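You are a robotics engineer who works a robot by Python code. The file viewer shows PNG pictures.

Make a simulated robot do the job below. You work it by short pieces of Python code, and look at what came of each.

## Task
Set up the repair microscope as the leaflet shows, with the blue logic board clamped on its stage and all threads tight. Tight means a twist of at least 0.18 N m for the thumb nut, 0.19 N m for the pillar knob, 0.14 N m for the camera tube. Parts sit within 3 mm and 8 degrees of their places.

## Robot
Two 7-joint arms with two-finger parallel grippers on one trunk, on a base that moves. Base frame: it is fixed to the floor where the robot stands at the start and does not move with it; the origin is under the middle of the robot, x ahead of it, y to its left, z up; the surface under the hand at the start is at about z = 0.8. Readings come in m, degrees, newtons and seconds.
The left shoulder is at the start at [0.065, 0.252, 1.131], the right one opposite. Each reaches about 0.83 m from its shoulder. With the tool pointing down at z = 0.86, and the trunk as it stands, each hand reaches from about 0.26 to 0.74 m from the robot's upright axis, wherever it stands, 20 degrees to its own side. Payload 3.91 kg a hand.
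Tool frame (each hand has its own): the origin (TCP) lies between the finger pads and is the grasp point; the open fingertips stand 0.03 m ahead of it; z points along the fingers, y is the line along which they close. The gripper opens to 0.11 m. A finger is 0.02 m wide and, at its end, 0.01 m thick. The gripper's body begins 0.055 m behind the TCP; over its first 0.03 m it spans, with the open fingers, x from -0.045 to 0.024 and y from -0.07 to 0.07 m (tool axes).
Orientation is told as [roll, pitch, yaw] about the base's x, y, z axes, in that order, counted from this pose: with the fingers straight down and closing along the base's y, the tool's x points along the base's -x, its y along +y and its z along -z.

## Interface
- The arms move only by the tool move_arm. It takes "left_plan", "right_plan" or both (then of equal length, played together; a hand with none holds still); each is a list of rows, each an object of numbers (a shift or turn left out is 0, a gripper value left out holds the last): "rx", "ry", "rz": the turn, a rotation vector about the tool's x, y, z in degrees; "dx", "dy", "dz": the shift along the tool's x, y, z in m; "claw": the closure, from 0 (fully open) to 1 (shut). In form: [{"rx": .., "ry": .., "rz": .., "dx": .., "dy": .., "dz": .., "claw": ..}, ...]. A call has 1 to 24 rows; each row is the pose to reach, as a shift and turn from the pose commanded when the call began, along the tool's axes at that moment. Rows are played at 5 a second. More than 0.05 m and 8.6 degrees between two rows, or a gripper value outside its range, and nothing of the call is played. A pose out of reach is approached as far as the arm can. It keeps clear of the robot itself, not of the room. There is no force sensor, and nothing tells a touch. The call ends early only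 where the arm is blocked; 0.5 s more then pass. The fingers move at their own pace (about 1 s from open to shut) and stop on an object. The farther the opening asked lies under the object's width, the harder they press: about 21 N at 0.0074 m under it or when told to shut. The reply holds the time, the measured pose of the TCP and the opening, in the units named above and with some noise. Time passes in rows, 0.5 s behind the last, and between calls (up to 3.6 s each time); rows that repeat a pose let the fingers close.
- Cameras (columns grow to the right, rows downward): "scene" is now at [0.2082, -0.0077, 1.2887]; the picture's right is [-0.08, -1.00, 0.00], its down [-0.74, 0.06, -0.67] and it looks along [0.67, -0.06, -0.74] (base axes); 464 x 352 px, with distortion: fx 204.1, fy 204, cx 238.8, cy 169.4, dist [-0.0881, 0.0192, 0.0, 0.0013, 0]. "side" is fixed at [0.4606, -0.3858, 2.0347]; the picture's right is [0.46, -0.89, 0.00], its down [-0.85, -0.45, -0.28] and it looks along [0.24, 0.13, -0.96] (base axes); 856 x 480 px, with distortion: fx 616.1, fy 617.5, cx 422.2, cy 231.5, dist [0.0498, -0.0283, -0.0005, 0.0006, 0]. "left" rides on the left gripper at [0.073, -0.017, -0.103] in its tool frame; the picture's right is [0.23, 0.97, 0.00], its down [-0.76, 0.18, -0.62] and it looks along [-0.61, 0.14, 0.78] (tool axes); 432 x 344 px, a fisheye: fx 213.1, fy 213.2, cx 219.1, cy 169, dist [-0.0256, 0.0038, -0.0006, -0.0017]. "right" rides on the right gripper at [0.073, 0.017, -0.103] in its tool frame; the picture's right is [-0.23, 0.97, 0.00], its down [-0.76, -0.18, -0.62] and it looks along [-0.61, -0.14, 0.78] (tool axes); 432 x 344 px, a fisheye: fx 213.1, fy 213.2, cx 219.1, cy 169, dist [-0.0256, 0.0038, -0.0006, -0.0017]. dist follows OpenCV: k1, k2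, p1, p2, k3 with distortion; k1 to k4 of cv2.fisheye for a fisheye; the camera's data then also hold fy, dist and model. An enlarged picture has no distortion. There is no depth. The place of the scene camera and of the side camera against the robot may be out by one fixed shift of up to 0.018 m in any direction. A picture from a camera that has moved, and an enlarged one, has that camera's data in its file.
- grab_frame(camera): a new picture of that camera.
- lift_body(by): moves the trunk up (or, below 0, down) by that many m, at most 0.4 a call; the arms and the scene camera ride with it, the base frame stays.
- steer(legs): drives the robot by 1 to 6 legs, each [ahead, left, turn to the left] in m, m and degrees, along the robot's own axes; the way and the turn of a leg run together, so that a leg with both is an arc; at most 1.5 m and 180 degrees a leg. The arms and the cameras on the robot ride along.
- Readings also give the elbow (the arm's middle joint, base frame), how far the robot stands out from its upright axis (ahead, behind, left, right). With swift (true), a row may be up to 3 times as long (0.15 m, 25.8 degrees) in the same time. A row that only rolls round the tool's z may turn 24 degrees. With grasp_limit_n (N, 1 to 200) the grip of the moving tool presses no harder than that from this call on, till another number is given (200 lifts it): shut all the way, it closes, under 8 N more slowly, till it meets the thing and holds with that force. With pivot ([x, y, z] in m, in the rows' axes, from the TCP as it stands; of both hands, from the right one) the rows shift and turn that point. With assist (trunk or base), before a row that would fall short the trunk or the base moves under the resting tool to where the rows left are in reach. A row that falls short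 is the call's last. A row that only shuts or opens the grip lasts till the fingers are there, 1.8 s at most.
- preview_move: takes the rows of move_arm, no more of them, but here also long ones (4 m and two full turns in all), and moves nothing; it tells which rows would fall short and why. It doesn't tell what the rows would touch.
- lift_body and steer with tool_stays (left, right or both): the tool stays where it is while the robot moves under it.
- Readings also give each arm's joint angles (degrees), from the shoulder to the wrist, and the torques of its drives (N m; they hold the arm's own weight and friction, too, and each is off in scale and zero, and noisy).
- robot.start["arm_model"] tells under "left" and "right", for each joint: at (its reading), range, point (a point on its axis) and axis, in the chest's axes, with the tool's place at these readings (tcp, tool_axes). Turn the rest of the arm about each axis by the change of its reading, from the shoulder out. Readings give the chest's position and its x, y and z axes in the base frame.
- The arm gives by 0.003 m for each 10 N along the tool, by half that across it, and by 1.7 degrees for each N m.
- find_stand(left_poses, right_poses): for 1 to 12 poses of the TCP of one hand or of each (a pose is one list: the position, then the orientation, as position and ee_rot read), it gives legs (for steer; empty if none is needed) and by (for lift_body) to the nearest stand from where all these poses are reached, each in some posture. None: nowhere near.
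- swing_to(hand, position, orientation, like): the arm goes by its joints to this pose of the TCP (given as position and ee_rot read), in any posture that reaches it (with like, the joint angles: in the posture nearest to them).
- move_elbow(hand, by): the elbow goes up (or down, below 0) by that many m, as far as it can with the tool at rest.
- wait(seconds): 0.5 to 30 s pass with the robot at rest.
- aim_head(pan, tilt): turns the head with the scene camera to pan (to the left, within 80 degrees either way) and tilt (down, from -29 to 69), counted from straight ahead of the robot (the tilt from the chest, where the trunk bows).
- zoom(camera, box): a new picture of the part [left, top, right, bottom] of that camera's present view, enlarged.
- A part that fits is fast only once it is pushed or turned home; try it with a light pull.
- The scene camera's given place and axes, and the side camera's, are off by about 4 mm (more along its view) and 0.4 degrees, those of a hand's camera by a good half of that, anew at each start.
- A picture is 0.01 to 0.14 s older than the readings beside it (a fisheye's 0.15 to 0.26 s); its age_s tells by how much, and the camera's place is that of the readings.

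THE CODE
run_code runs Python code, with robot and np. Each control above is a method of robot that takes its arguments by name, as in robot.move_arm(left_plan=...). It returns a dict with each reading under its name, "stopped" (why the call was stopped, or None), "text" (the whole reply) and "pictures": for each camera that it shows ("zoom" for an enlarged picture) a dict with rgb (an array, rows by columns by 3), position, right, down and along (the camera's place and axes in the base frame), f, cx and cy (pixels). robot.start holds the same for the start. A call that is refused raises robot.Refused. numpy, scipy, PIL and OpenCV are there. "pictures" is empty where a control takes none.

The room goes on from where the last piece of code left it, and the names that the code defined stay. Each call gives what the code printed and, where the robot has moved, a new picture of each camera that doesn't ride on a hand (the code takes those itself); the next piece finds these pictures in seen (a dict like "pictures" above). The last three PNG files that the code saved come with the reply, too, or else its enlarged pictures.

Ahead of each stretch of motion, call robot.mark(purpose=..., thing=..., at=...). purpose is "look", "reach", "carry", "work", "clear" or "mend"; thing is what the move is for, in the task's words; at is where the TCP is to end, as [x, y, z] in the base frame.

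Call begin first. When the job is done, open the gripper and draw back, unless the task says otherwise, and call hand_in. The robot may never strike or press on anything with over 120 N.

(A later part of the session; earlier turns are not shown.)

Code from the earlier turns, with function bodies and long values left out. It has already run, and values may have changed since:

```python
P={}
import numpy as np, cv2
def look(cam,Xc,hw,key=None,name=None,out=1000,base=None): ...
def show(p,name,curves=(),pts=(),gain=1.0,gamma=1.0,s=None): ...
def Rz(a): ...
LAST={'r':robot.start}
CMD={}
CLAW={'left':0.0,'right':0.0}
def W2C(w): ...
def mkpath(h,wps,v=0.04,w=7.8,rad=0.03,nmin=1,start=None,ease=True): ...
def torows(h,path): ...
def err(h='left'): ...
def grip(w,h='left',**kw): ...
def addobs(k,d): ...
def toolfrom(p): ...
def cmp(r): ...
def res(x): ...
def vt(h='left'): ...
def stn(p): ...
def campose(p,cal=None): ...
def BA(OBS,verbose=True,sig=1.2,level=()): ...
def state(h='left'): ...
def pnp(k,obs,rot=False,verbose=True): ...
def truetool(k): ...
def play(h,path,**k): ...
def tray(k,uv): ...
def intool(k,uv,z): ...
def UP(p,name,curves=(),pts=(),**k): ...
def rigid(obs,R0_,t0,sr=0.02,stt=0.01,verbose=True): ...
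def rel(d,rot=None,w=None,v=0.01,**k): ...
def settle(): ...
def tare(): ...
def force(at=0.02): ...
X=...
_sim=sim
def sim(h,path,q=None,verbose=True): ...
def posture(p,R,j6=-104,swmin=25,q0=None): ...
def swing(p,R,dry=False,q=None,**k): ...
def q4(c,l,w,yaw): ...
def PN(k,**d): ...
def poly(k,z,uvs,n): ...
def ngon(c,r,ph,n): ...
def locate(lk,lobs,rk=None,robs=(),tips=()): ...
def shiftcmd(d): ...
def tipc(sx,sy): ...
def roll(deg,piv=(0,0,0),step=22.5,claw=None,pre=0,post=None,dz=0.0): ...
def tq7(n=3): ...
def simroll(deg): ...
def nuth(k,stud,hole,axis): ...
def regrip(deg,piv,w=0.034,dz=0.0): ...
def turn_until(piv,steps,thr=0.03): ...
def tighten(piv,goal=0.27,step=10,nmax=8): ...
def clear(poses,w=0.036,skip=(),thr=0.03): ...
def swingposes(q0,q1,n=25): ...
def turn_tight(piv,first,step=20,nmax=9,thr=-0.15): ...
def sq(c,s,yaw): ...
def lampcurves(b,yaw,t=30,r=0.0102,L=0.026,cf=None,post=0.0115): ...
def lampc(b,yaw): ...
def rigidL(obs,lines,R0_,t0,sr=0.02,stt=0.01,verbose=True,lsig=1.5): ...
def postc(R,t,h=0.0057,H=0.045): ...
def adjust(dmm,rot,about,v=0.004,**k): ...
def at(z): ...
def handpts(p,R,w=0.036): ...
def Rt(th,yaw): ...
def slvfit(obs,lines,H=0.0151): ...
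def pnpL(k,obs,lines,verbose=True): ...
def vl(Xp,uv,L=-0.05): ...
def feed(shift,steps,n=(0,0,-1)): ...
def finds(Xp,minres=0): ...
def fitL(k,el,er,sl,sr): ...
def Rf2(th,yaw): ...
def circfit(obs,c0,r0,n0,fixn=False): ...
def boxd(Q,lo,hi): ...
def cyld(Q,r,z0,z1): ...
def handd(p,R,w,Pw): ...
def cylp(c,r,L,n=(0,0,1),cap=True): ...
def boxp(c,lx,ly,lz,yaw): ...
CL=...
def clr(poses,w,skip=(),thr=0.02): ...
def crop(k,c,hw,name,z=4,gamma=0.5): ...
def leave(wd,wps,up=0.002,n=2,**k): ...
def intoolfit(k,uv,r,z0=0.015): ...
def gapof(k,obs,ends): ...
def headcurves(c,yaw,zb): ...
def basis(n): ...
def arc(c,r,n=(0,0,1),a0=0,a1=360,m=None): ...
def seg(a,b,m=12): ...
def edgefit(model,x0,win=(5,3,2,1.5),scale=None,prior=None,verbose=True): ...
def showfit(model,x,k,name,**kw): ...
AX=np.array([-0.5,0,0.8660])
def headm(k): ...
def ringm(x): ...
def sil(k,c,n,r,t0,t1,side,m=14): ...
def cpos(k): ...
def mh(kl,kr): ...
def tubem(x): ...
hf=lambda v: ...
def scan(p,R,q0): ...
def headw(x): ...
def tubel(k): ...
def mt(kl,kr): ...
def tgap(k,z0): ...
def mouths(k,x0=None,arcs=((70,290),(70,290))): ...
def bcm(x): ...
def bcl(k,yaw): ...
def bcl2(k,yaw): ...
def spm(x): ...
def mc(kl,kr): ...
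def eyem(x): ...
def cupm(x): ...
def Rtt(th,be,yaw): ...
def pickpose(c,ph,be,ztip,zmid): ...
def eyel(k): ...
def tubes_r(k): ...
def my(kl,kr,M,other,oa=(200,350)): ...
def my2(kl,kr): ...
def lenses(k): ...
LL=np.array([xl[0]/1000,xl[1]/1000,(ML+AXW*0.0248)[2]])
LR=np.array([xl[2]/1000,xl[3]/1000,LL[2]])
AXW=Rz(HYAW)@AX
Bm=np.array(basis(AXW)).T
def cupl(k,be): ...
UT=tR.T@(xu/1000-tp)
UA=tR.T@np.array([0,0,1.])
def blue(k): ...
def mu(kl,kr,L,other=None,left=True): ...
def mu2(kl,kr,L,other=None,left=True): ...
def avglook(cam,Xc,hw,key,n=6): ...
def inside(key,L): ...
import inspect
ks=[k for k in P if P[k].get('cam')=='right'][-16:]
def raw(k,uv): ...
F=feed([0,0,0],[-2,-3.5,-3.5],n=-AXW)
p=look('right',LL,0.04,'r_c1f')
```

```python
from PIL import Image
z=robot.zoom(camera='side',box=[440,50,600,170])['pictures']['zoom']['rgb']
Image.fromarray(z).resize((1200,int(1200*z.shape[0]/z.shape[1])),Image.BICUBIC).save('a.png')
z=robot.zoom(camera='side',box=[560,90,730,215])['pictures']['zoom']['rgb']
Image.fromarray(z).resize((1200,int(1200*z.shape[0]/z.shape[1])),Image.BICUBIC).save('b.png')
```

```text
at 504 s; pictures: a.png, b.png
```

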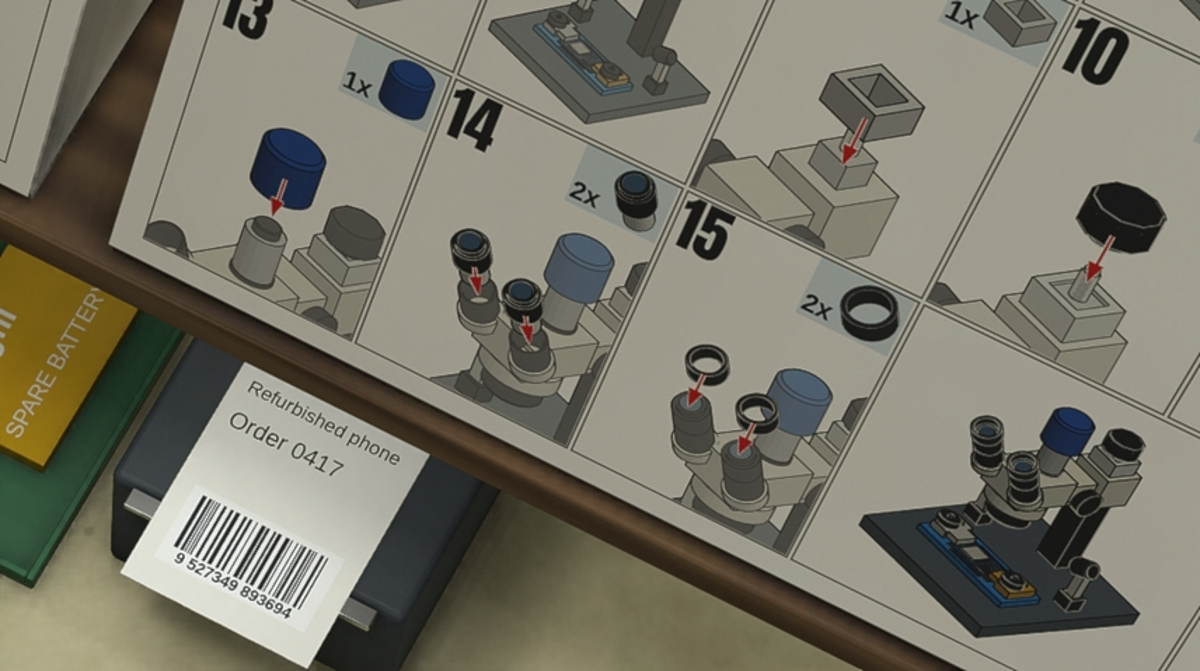

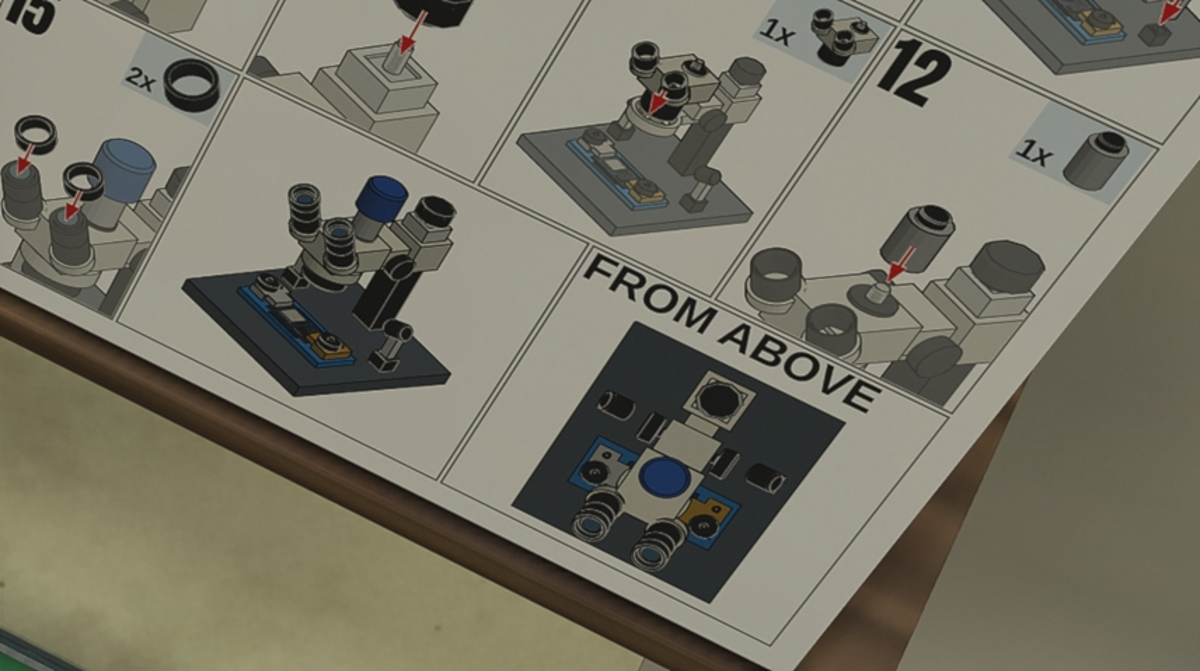

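```python
robot.mark(purpose='work',thing='left eyepiece with its eyecup (press home)',at=list(CMD['left'][0]-AXW*0.0132))
F=feed([0,0,0],[3.5,7,10,12,13.2,13.2],n=-AXW)
print('axial',-F[:3]@AXW)
p=look('right',LL,0.04,'r_c1g');print(p['cx'],p['cy'])
show(p,'a.png',gamma=0.6)
p=look('side',(LL+LR)/2,0.06,'s_c1g');show(p,'b.png',gamma=0.7)
```

```text
left t 505.3 pos [0.4595, -0.1198, 1.0385] rot [0.0, -7.1, -5.6] w 0.0309 
  q [96.0, 45.7, -89.8, 132.9, 78.8, -88.9, 81.6] tq [7.8, 0.33, 5.27, -1.45, -0.76, 0.81, 0.15] elb [0.3914, 0.1879, 1.232]
  err mm [-3.94  1.13  6.23] deg [-0.02 -0.2   0.2 ]
  hand pushes with F [  5.2  -2.2 -11. ] M [-0.06 -0.12  0.03] dtq [-1.91 -0.03 -2.11 -1.6  -0.92  0.54  0.04]
axial 12.245060279563843
-241.3 1770.0
at 505 s; pictures: scene, side, a.png, b.png
```

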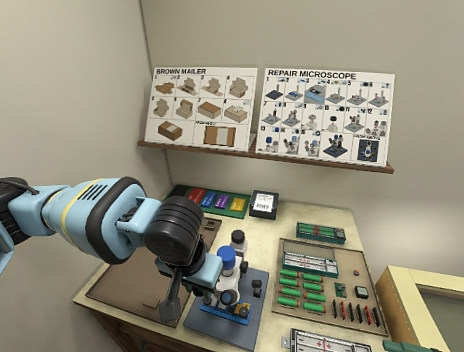

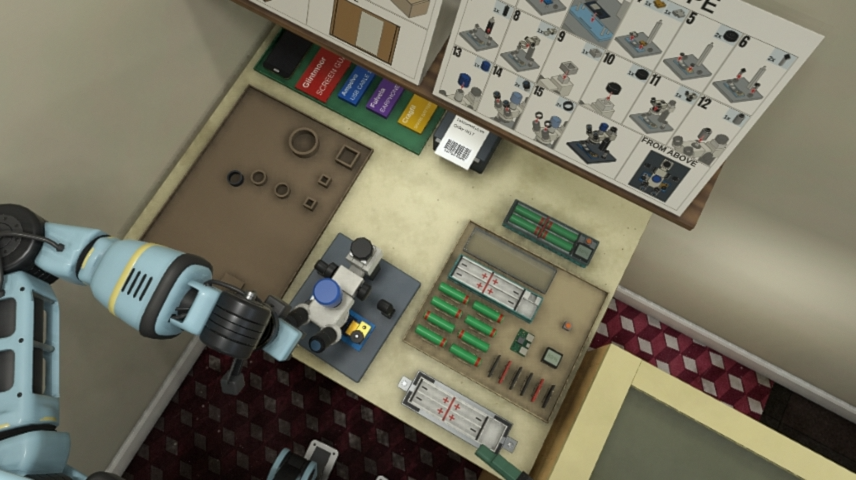

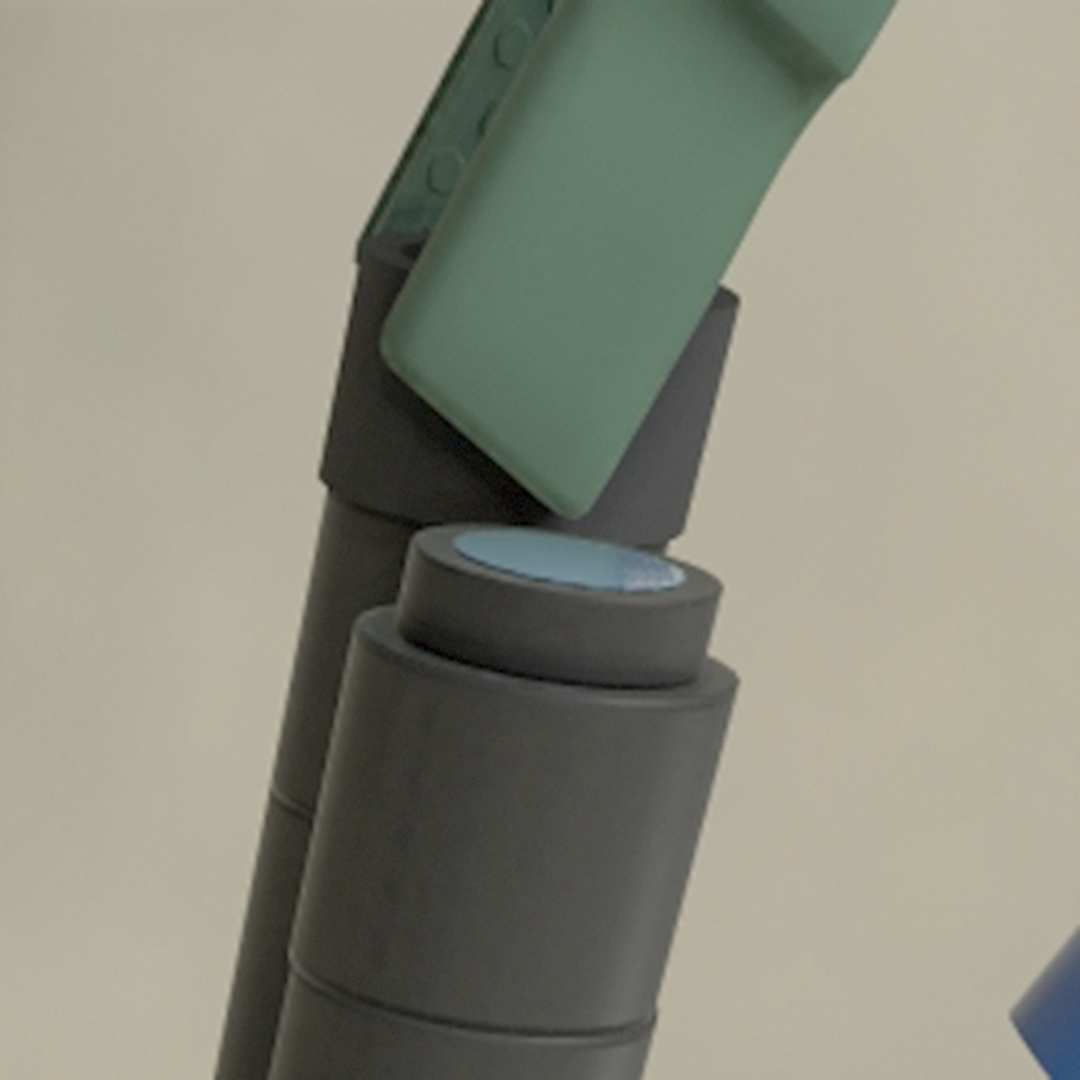

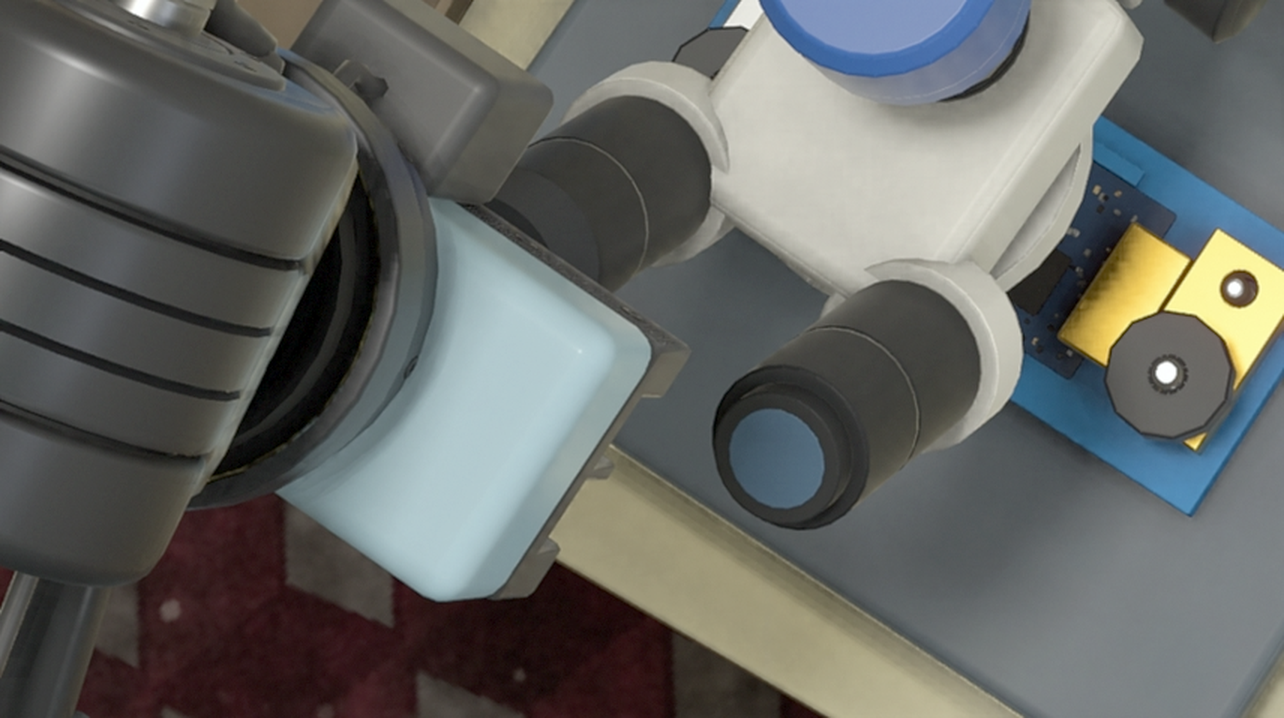

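```python
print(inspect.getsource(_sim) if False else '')
p0,R=CMD['left'];p0=p0+AXW*0.0045
print(LAST['r']['left_joint angles'])
print(X['cup2'],X.get('cup1'))
for ph,be in [(23,75),(20,75),(15,75),(20,60),(20,90),(23,90)]:
    gu,RU=pickpose(X['cup2'],ph,be,0.8012+0.0018+0.01*np.sin(np.radians(ph)),0.8145)
    hov=gu+[0,0,0.026]
    wps=[(p0+[-0.008,0,0.02],R,0.045,0.025),(p0+[-0.01,0,0.055],Rtt(7,0,-10),0.045),(np.array([0.56,-0.01,1.055]),Rtt(12,50,-50),0.048),(hov+[-0.015,-0.02,0.09],Rtt(ph,be,be-180+8),0.048),(hov,RU,0.048)]
    path=mkpath('left',wps,start=(p0,R))
    print(ph,be,gu.round(4),len(path));r=sim('left',path+[(gu,RU,W2C(0.044))],verbose=True)
    clr([(gu,RU)],0.044,skip=('cup1','cup2'))
```

```text
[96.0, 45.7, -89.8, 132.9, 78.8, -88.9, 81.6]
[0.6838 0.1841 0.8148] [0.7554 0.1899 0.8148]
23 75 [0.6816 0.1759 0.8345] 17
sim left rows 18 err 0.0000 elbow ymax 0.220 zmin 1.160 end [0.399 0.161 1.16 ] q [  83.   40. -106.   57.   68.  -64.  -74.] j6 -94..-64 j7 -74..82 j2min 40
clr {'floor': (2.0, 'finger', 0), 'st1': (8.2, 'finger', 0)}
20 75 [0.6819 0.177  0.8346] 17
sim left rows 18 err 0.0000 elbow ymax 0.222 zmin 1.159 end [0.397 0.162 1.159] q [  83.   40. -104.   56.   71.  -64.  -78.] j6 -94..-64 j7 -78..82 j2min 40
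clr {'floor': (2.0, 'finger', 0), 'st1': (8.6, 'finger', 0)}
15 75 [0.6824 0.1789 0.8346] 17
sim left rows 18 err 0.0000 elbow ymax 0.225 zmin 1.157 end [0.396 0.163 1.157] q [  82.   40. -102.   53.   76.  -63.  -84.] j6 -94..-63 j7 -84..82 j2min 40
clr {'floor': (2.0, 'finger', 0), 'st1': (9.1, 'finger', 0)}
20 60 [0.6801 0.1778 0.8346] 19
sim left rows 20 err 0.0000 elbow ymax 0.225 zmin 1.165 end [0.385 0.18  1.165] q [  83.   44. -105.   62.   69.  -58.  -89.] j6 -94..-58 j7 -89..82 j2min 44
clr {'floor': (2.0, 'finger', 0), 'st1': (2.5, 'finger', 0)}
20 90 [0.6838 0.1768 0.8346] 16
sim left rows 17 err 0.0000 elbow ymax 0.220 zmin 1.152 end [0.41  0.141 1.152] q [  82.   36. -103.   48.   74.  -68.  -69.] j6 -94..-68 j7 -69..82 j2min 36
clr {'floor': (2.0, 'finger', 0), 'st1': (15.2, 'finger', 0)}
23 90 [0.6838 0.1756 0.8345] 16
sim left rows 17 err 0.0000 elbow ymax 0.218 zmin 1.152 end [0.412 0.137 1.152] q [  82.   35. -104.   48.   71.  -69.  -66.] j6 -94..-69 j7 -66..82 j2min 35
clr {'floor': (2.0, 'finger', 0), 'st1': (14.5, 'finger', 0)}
at 505 s; pictures: none, as the robot has not moved
```

```python
ph,be=23,80
gu,RU=pickpose(X['cup2'],ph,be,0.8012+0.0018+0.01*np.sin(np.radians(ph)),0.8145)
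hov=gu+[0,0,0.026]
pc,R=CMD['left'];p0=pc+AXW*0.0048
CL['cup1']=cylp(LL+AXW*0.0068,0.0159,0.0136,AXW)
wps=[(p0+[-0.008,0,0.02],R,0.045,0.025),(p0+[-0.01,0,0.055],Rtt(7,0,-10),0.045),(np.array([0.56,-0.01,1.06]),Rtt(12,50,-50),0.048),(hov+[-0.015,-0.02,0.09],Rtt(ph,be,be-180+8),0.048),(hov,RU,0.048)]
path=[(pc+AXW*0.003,R,CLAW['left']),(p0,R,CLAW['left']),(p0,R,W2C(0.045)),(p0,R,W2C(0.045))]+mkpath('left',wps,start=(p0,R),rad=0.012)
sim('left',path);clr(path[2:],None)
for q in path: print(q[0].round(4),round((1-q[2])*0.11,4))
print(CL['cup1'].min(0),CL['cup1'].max(0))
```

```text
sim left rows 21 err 0.0000 elbow ymax 0.219 zmin 1.172 end [0.4   0.165 1.172] q [  86.   41. -105.   59.   69.  -69.  -71.] j6 -94..-69 j7 -71..82 j2min 41
clr {'eyeL': (12.1, 'finger', 1), 'eyeR': (7.1, 'finger', 1), 'cup1': (5.6, 'finger', 1), 'cup2': (16.7, 'finger', 18)}
[ 0.4619 -0.1208  1.0349] 0.0
[ 0.461  -0.1207  1.0364] 0.0
[ 0.461  -0.1207  1.0364] 0.045
[ 0.461  -0.1207  1.0364] 0.045
[ 0.4567 -0.1207  1.0474] 0.045
[ 0.4518 -0.1207  1.0788] 0.045
[ 0.4654 -0.1061  1.0873] 0.048
[ 0.4847 -0.0865  1.0817] 0.048
[ 0.504  -0.0669  1.0761] 0.048
[ 0.5234 -0.0472  1.0706] 0.048
[ 0.5427 -0.0276  1.065 ] 0.048
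[ 0.5615 -0.0072  1.0578] 0.048
[0.5793 0.0197 1.0404] 0.048
[0.5967 0.0467 1.0225] 0.048
[0.6142 0.0737 1.0047] 0.048
[0.6316 0.1006 0.9869] 0.048
[0.6491 0.1276 0.9691] 0.048
[0.6659 0.1534 0.9502] 0.048
[0.6732 0.1636 0.9151] 0.048
[0.6793 0.1717 0.8787] 0.048
[0.6823 0.1757 0.8605] 0.048
[ 0.4509 -0.1365  0.9955] [ 0.4852 -0.1041  1.0231]
at 505 s; pictures: none, as the robot has not moved
```

```python
robot.mark(purpose='clear',thing='first eyecup',at=list(path[5][0]))
# one flowing call: the mark for the reach is set once the hand is free
play('left',path[:6])
robot.mark(purpose='reach',thing='second eyecup',at=list(gu))
play('left',path[6:])
settle();state()
p=look('left',X['cup2'],0.035,'l_v1')
r=edgefit(cupl('l_v1',be),X['cup2']*1000,8,[3,3,0.5]) if False else None
show(p,'a.png',gamma=0.7)
p=look('right',LL,0.04,'r_c1h');show(p,'b.png',gamma=0.6)
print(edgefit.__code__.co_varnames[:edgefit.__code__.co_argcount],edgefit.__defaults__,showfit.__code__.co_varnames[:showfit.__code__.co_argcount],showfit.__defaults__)
```

```text
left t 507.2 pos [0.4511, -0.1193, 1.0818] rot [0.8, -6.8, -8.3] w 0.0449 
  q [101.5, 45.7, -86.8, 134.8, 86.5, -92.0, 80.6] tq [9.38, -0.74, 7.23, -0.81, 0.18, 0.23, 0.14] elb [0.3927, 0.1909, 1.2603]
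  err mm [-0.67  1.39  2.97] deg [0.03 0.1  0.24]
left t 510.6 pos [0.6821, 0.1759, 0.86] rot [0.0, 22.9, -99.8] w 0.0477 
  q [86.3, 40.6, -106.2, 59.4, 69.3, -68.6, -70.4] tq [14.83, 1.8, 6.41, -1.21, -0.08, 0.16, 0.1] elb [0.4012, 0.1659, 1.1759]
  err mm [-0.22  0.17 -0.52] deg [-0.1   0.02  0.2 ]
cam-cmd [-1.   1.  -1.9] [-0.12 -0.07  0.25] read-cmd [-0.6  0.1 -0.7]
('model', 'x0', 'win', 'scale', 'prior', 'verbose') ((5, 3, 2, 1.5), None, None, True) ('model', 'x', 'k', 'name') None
at 511 s; pictures: scene, side, a.png, b.png
```

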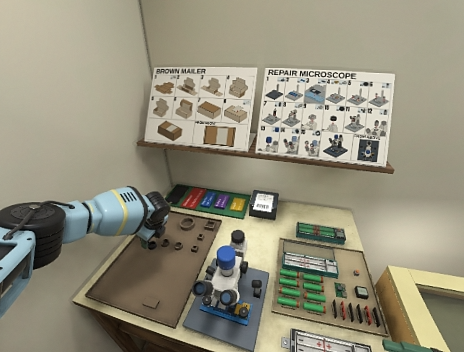

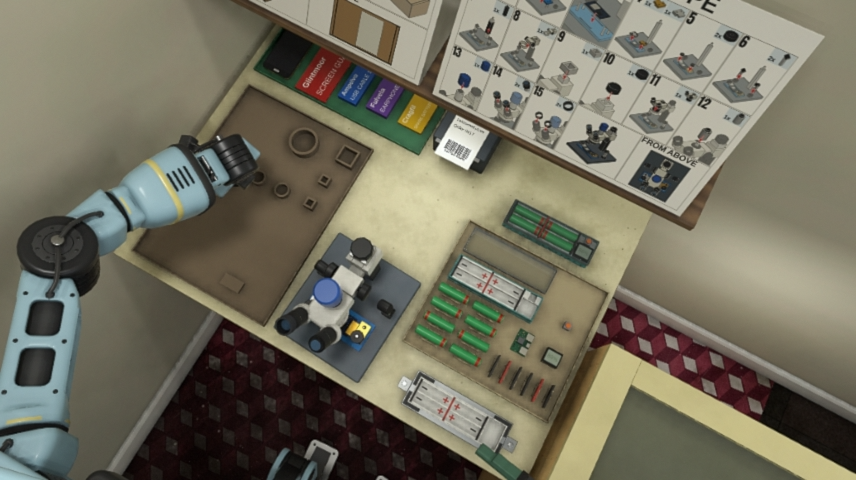

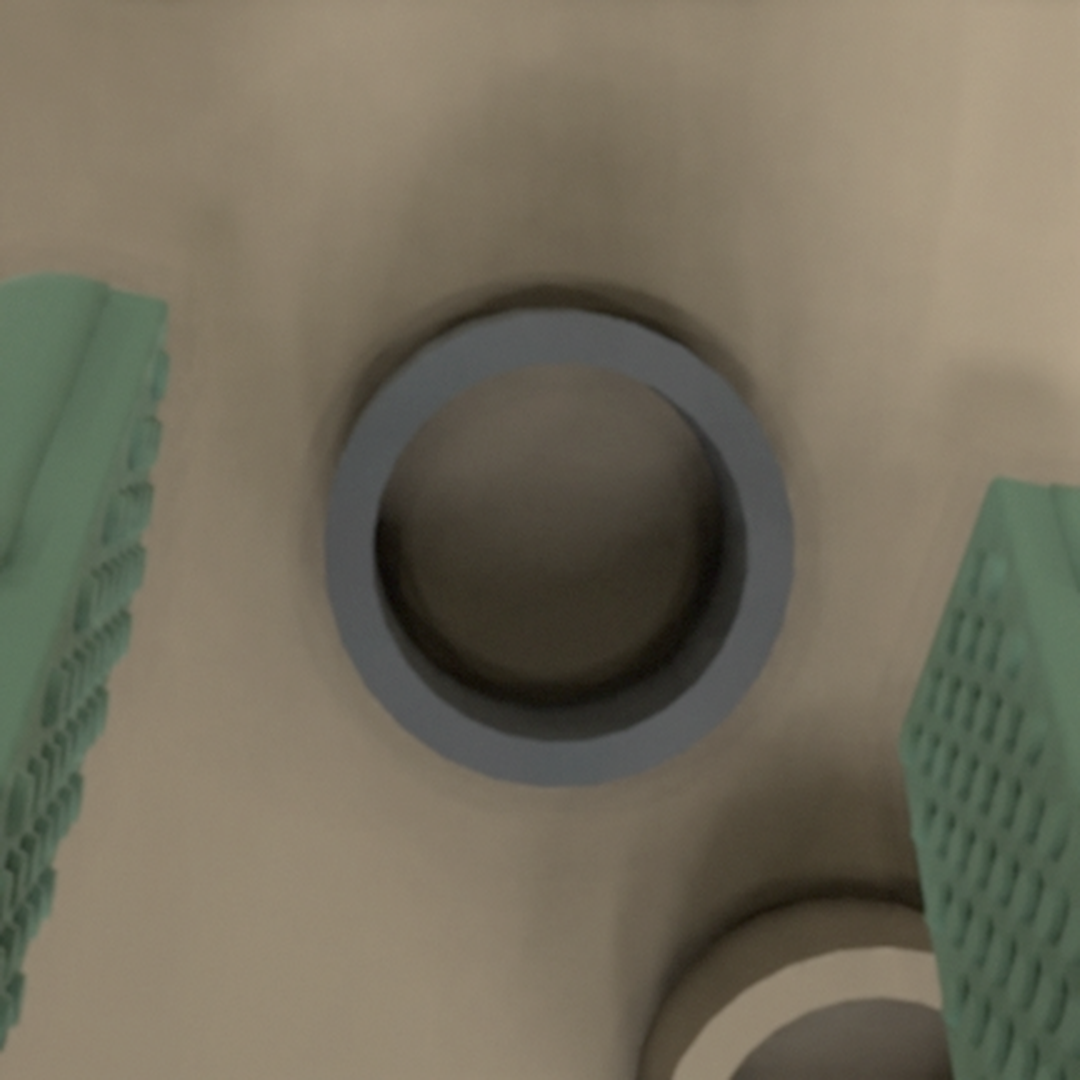

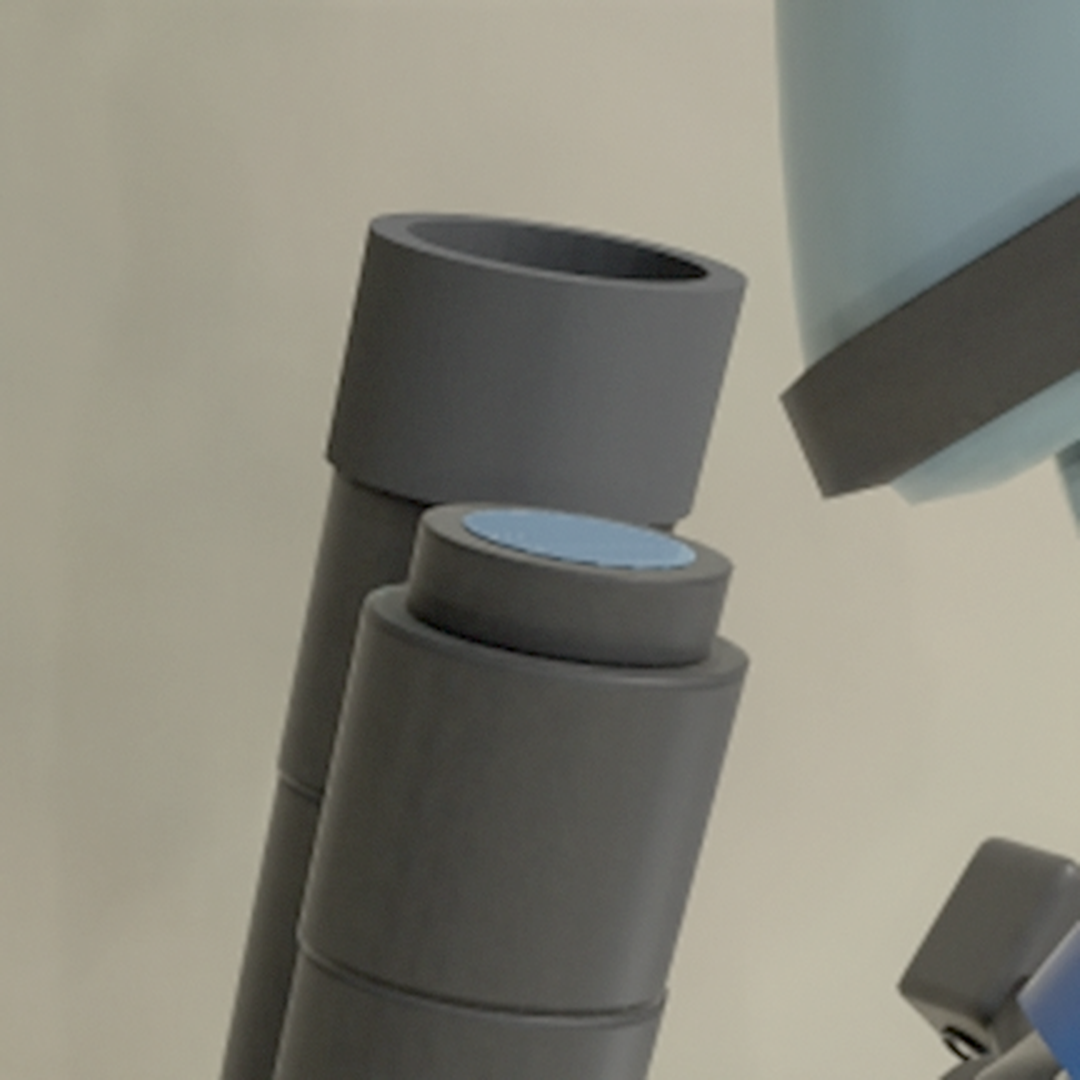

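```python
m=cupl('l_v1',be)
x=edgefit(m,X['cup2']*1000,win=(12,6,3,2,1.5),prior=None)
print(x, (x-X['cup2']*1000).round(2))
showfit(m,x,'l_v1','a.png')
p=look('side',(LL+LR)/2,0.05,'s_v1')
ml=lenses('s_v1');xl=edgefit(ml,np.r_[LL[:2],LR[:2]]*1000,win=(8,5,3,2,1.5))
print(xl,np.degrees(np.arctan2(-(xl[0]-xl[2]),xl[1]-xl[3])))
showfit(ml,xl,'s_v1','b.png')
```

```text
fit [684.71 184.68 814.39] rms 0.3 used ['15/15', '49/51']
[684.7117 184.6762 814.3928] [ 0.91  0.58 -0.41]
fit [ 468.22 -120.09  461.65 -179.4 ] rms 0.19 used ['34/51', '51/51']
[ 468.2162 -120.0872  461.6483 -179.3986] -6.318899013075758
at 511 s; pictures: a.png, b.png
```

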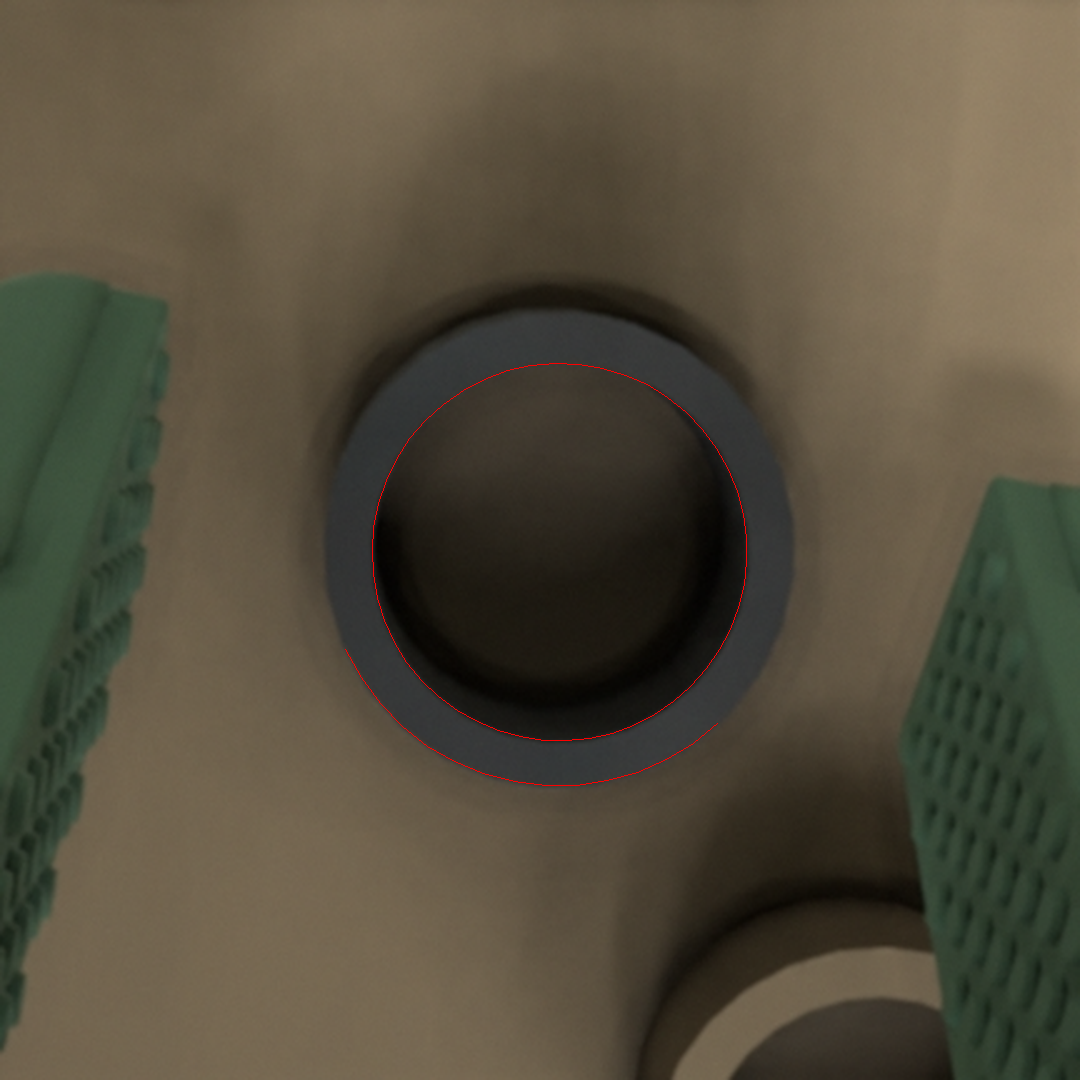

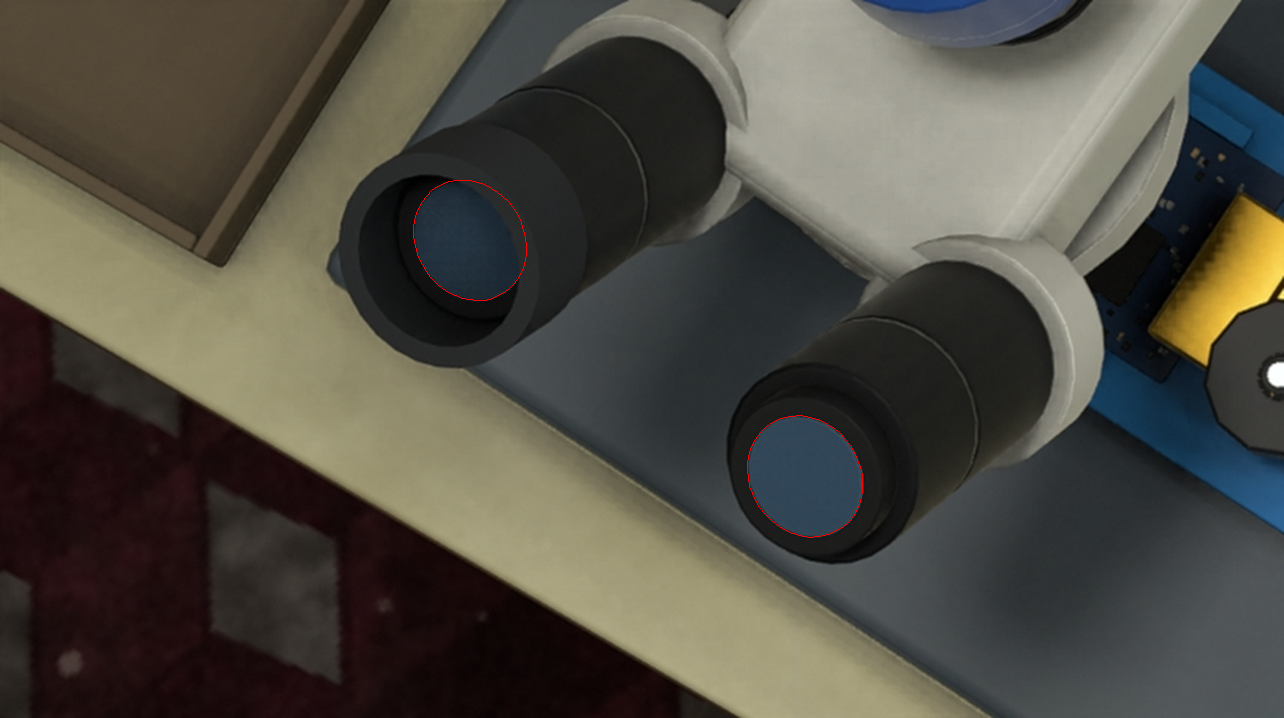

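```python
HYAW=-6.3;AXW=Rz(HYAW)@AX
print(Bm, Bm@np.array([0,0,1.0]))
g2=gu+np.array([1.8,-0.4,0.8])/1000
robot.mark(purpose='reach',thing='second eyecup',at=list(g2))
play('left',[(g2+[0,0,0.016],RU,W2C(0.044)),(g2+[0,0,0.006],RU,W2C(0.041)),(g2,RU,W2C(0.041))])
settle();state()
p=look('left',X['cup2'],0.035,'l_v2');show(p,'a.png',gamma=0.7)
m=cupl('l_v2',be)
x2=edgefit(m,x,win=(12,6,3,2,1.5))
tp_,tR_=truetool('l_v2');print('cup in tool',(tR_.T@(x2/1000-tp_)*1000).round(1),'cup1 was',UT*1000,UA)
```

```text
[[ 0.8671  0.0252 -0.4975]
 [-0.      0.9987  0.0505]
 [ 0.4981 -0.0438  0.866 ]] [-0.4975  0.0505  0.866 ]
left t 512.1 pos [0.6838, 0.179, 0.8358] rot [0.1, 22.9, -99.8] w 0.0407 
  q [83.3, 38.2, -105.6, 54.1, 69.3, -65.9, -71.9] tq [15.09, 3.2, 5.51, -1.05, -0.16, 0.12, 0.17] elb [0.4034, 0.1528, 1.1587]
  err mm [-0.32  3.67  0.48] deg [-0.11 -0.07  0.16]
cam-cmd [-0.6  3.   0.7] [-0.17 -0.09  0.22] read-cmd [-0.6  3.8  0.3]
fit [684.44 183.64 815.76] rms 0.24 used ['14/15', '46/51']
cup in tool [-2.9  0.  20.8] cup1 was [-1.9285  0.0083 21.5157] [ 0.3923 -0.0037 -0.9198]
at 513 s; pictures: scene, side, a.png
```

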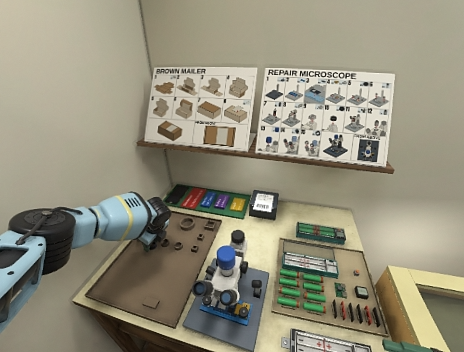

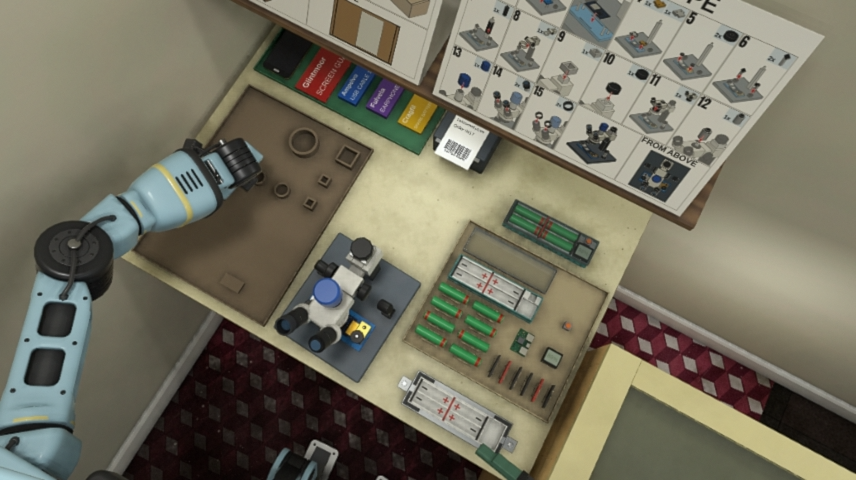

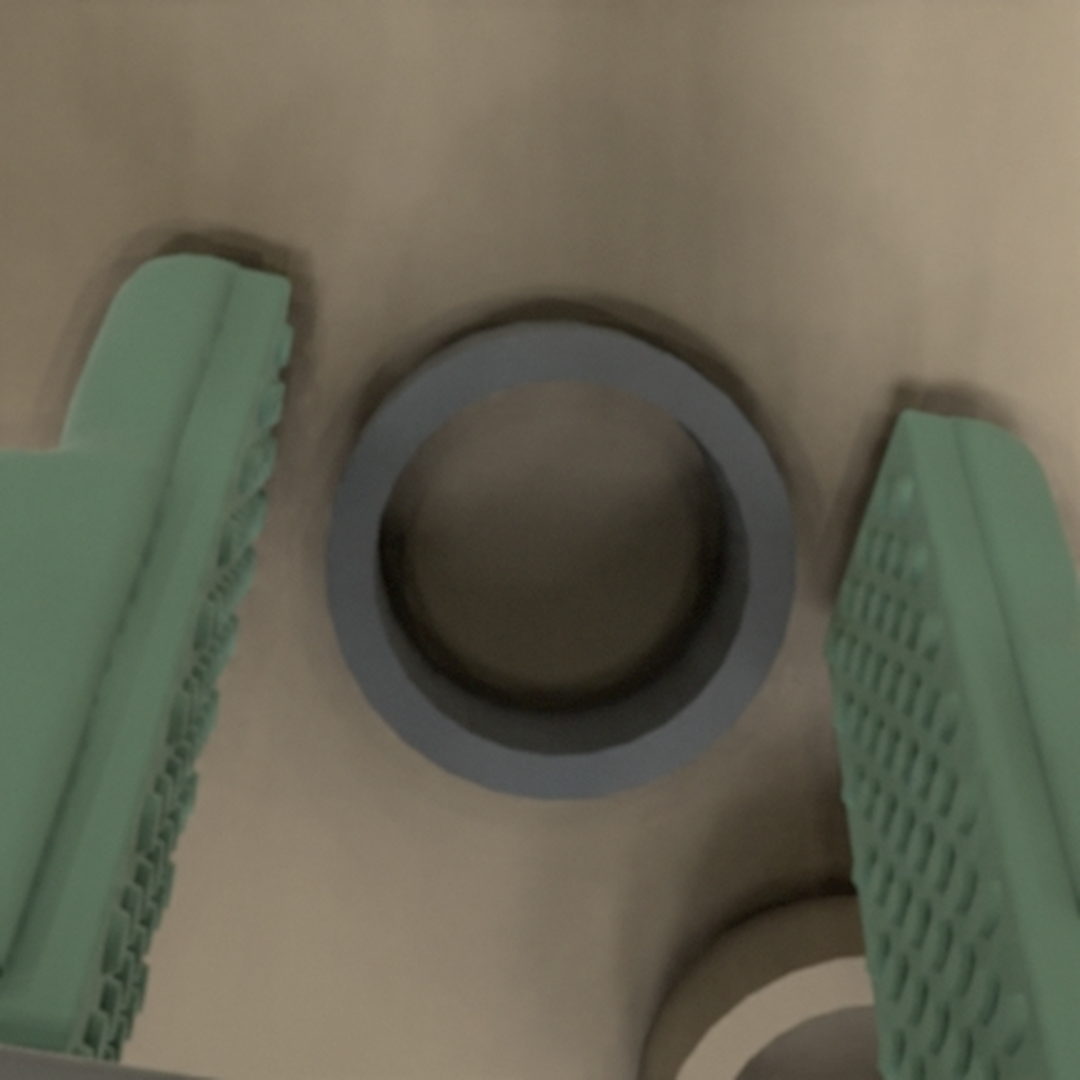

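```python
UT1,UA1=UT.copy(),UA.copy()
grip(0);settle();state()
p=look('left',X['cup2'],0.035,'l_v3')
m=cupl('l_v3',be)
x3=edgefit(m,x2,win=(12,6,3,2,1.5));showfit(m,x3,'l_v3','a.png')
tp_,tR_=truetool('l_v3');UT=tR_.T@(x3/1000-tp_);UA=tR_.T@np.array([0,0,1.0]);print('cup in tool',(UT*1000).round(1),UA, 'cup1',UT1*1000,UA1)
print(basis(AXW))
```

```text
left t 513.1 pos [0.6835, 0.1792, 0.8356] rot [0.1, 22.9, -99.8] w 0.0311 
  q [83.3, 38.3, -105.6, 54.2, 69.3, -65.9, -71.8] tq [15.46, 2.47, 5.82, -1.22, -0.05, 0.12, 0.1] elb [0.4034, 0.1528, 1.1587]
  err mm [-0.62  3.87  0.28] deg [-0.11 -0.07  0.16]
cam-cmd [-0.6  3.1  0.8] [-0.17 -0.1   0.23] read-cmd [-0.6  3.9  0.3]
fit [684.43 183.74 815.92] rms 0.27 used ['15/15', '44/51']
cup in tool [-2.8 -0.  20.7] [ 0.3883  0.0021 -0.9215] cup1 [-1.9285  0.0083 21.5157] [ 0.3923 -0.0037 -0.9198]
(array([ 0.8673, -0.    ,  0.4977]), array([ 0.0273,  0.9985, -0.0476]), array([-0.497 ,  0.0549,  0.866 ]))
at 514 s; pictures: scene, side, a.png
```

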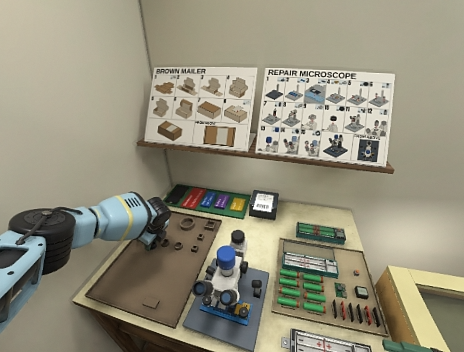

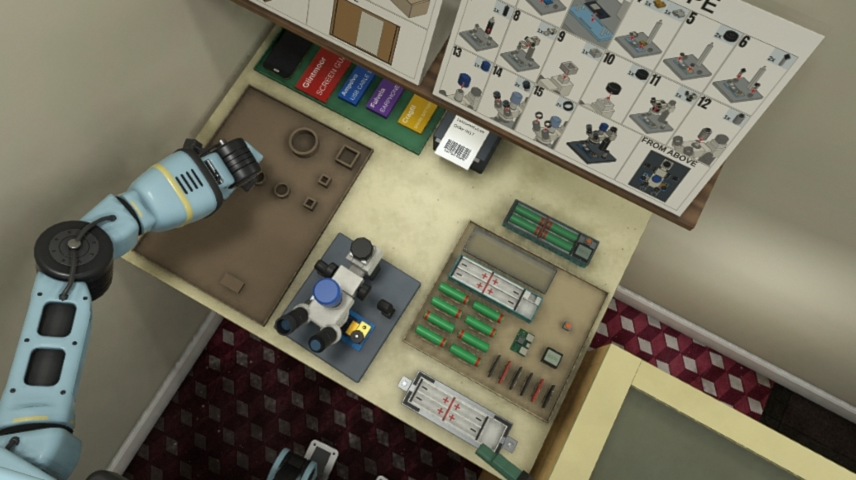

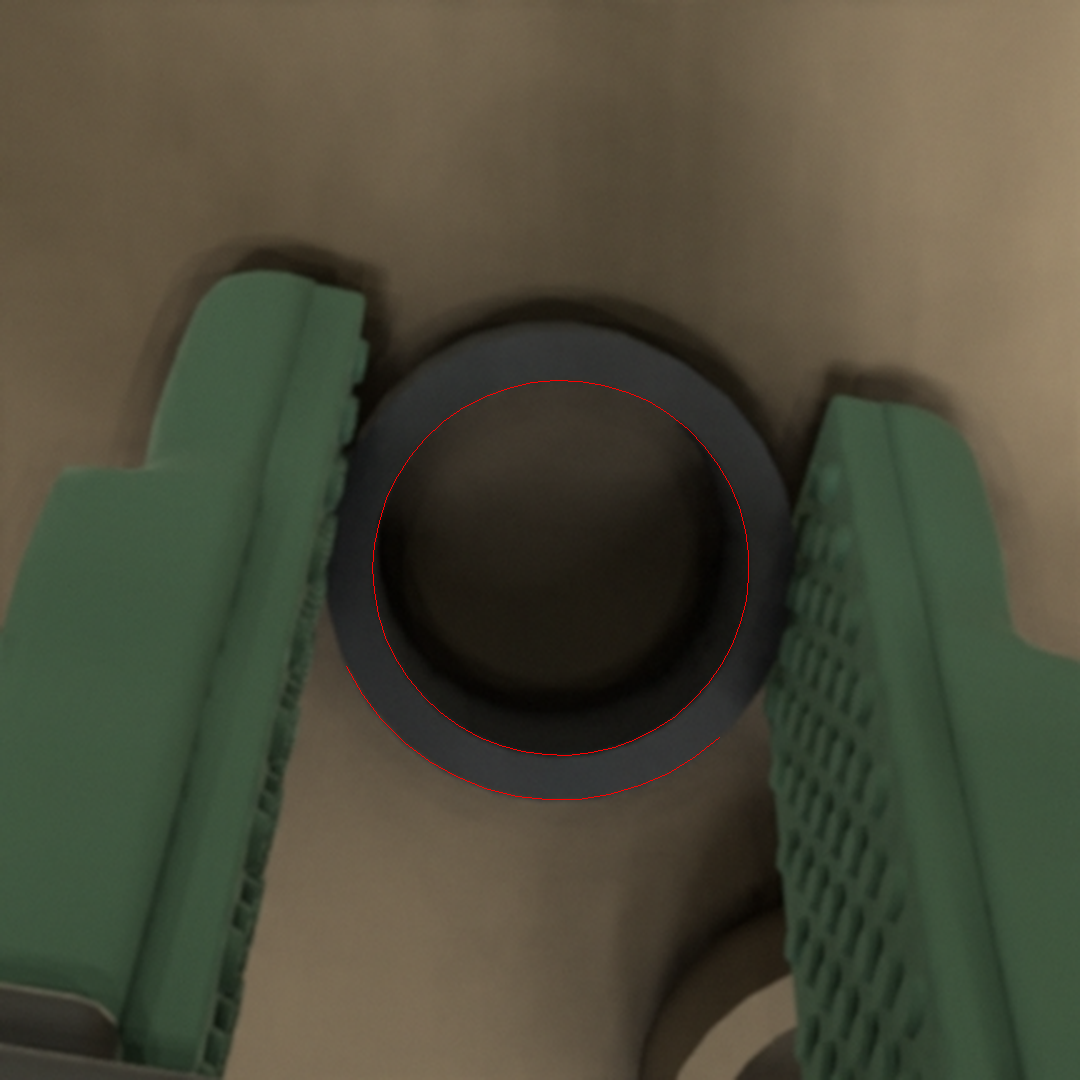

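```python
LLo,LRo=LL.copy(),LR.copy()
LL=np.array([0.4682,-0.1201,1.0093]);LR=np.array([0.4617,-0.1795,1.0093]);Bm=np.array(basis(AXW)).T
UB=UT-UA*0.0136;UB1=UT1-UA1*0.0136
R1=Rt(7,-5.8);pred=LL+AXW*(-0.0068+0.0015)-R1@UB1
off=np.array([0.4601,-0.1206,1.0381])-pred;print('offset cup1',off*1000,Bm.T@off*1000)
RP=Rt(30-22.85,HYAW);print('axis',RP@UA,AXW)
tp=LR+AXW*0.0045-RP@UB
print(tp)
p0,R=CMD['left']
wps=[(p0+[0,0,0.035],R,None,0.03),(p0+[-0.02,-0.025,0.12],Rtt(ph,be,be-180+8)),(np.array([0.54,-0.01,1.085]),Rtt(12,50,-45)),(np.array([0.452,-0.115,1.105]),Rtt(7,0,-12)),(tp+AXW*0.035+[0,0.006,0.004],RP),(tp,RP,None,0.02)]
path=mkpath('left',wps,rad=0.02)
sim('left',path);clr(path[2:],0.031,skip=('cup2',))
for q in path:
    c=q[0]+q[1]@UB;n=q[1]@UA
    pts=cylp(q[0]+q[1]@UT,0.0159,0.0136,n)
    from scipy.spatial import cKDTree
    d={k:round(cKDTree(CL[k]).query(pts)[0].min()*1000) for k in ['cup1','eyeR','eyeL','bluecam','head','st1','st2']}
    print(q[0].round(4),{k:v for k,v in d.items() if v<40})
```

```text
offset cup1 [ 0.5698 -1.2989  0.5032] [ 0.7446 -1.3054  0.0813]
axis [-0.4967  0.057   0.866 ] [-0.497   0.0549  0.866 ]
[ 0.4474 -0.1779  1.0451]
sim left rows 19 err 0.0000 elbow ymax 0.227 zmin 1.168 end [0.433 0.133 1.238] q [ 98.  34. -91. 132.  80. -90.  91.] j6 -96..-68 j7 -71..92 j2min 34
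clr {'eyeL': (7.2, 'finger', 16), 'cup1': (18.1, 'finger', 16), 'eyeR': (19.7, 'finger', 16)}
[0.6841 0.1753 0.8501] {'st1': 14}
[0.6813 0.1718 0.8822] {'st1': 36}
[0.6727 0.161  0.919 ] {}
[0.6623 0.1479 0.9541] {}
[0.6446 0.1251 0.9757] {}
[0.6256 0.1006 0.9956] {}
[0.6066 0.076  1.0154] {}
[0.5876 0.0515 1.0353] {}
[0.5686 0.027  1.0551] {}
[0.5496 0.0024 1.0749] {}
[ 0.5304 -0.0214  1.0871] {}
[ 0.511  -0.0445  1.0916] {}
[ 0.4917 -0.0677  1.096 ] {}
[ 0.4723 -0.0908  1.1004] {}
[ 0.4542 -0.1144  1.1025] {}
[ 0.439  -0.1475  1.0899] {}
[ 0.4351 -0.1708  1.0709] {'cup1': 35, 'eyeL': 34}
[ 0.443  -0.1759  1.0537] {'cup1': 27, 'eyeR': 30, 'eyeL': 15, 'head': 39}
[ 0.4474 -0.1779  1.0451] {'cup1': 28, 'eyeR': 29, 'eyeL': 5, 'head': 30}
at 514 s; pictures: none, as the robot has not moved
```

```python
tp=LR+AXW*0.0045-RP@UB+Bm@np.array([0.5,-1.0,0])/1000
wps=[(p0+[0,0,0.035],R,None,0.03),(p0+[-0.02,-0.025,0.12],Rtt(ph,be,be-180+8)),(np.array([0.54,-0.01,1.085]),Rtt(12,50,-45)),(np.array([0.452,-0.115,1.105]),Rtt(7,0,-12)),(tp+AXW*0.035+[0,0.006,0.004],RP),(tp,RP,None,0.015)]
path=mkpath('left',wps,rad=0.02)
robot.mark(purpose='carry',thing='second eyecup',at=list(tp))
play('left',path);settle();state();tare()
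p=look('right',LR,0.035,'r_w1');show(p,'b.png',gamma=0.6)
p=look('left',LR+AXW*0.008+Bm[:,1]*0.02,0.055,'l_w1');show(p,'c.png',gamma=0.6)
inside('l_w1i',LR)
```

```text
left t 518.0 pos [0.4461, -0.1768, 1.0456] rot [0.1, -7.2, -6.3] w 0.0311 
  q [98.8, 34.2, -91.2, 131.6, 80.4, -89.6, 91.1] tq [10.82, 0.29, 7.67, 0.16, 0.16, 0.32, 0.09] elb [0.4333, 0.1336, 1.2387]
  err mm [-1.68  2.06  0.16] deg [ 0.09 -0.06  0.01]
cam-cmd [-1.8  2.7  0.9] [ 0.1  -0.05  0.13] read-cmd [-1.6  2.2  0.5]
at 519 s; pictures: scene, side, b.png, c.png, a.png
```

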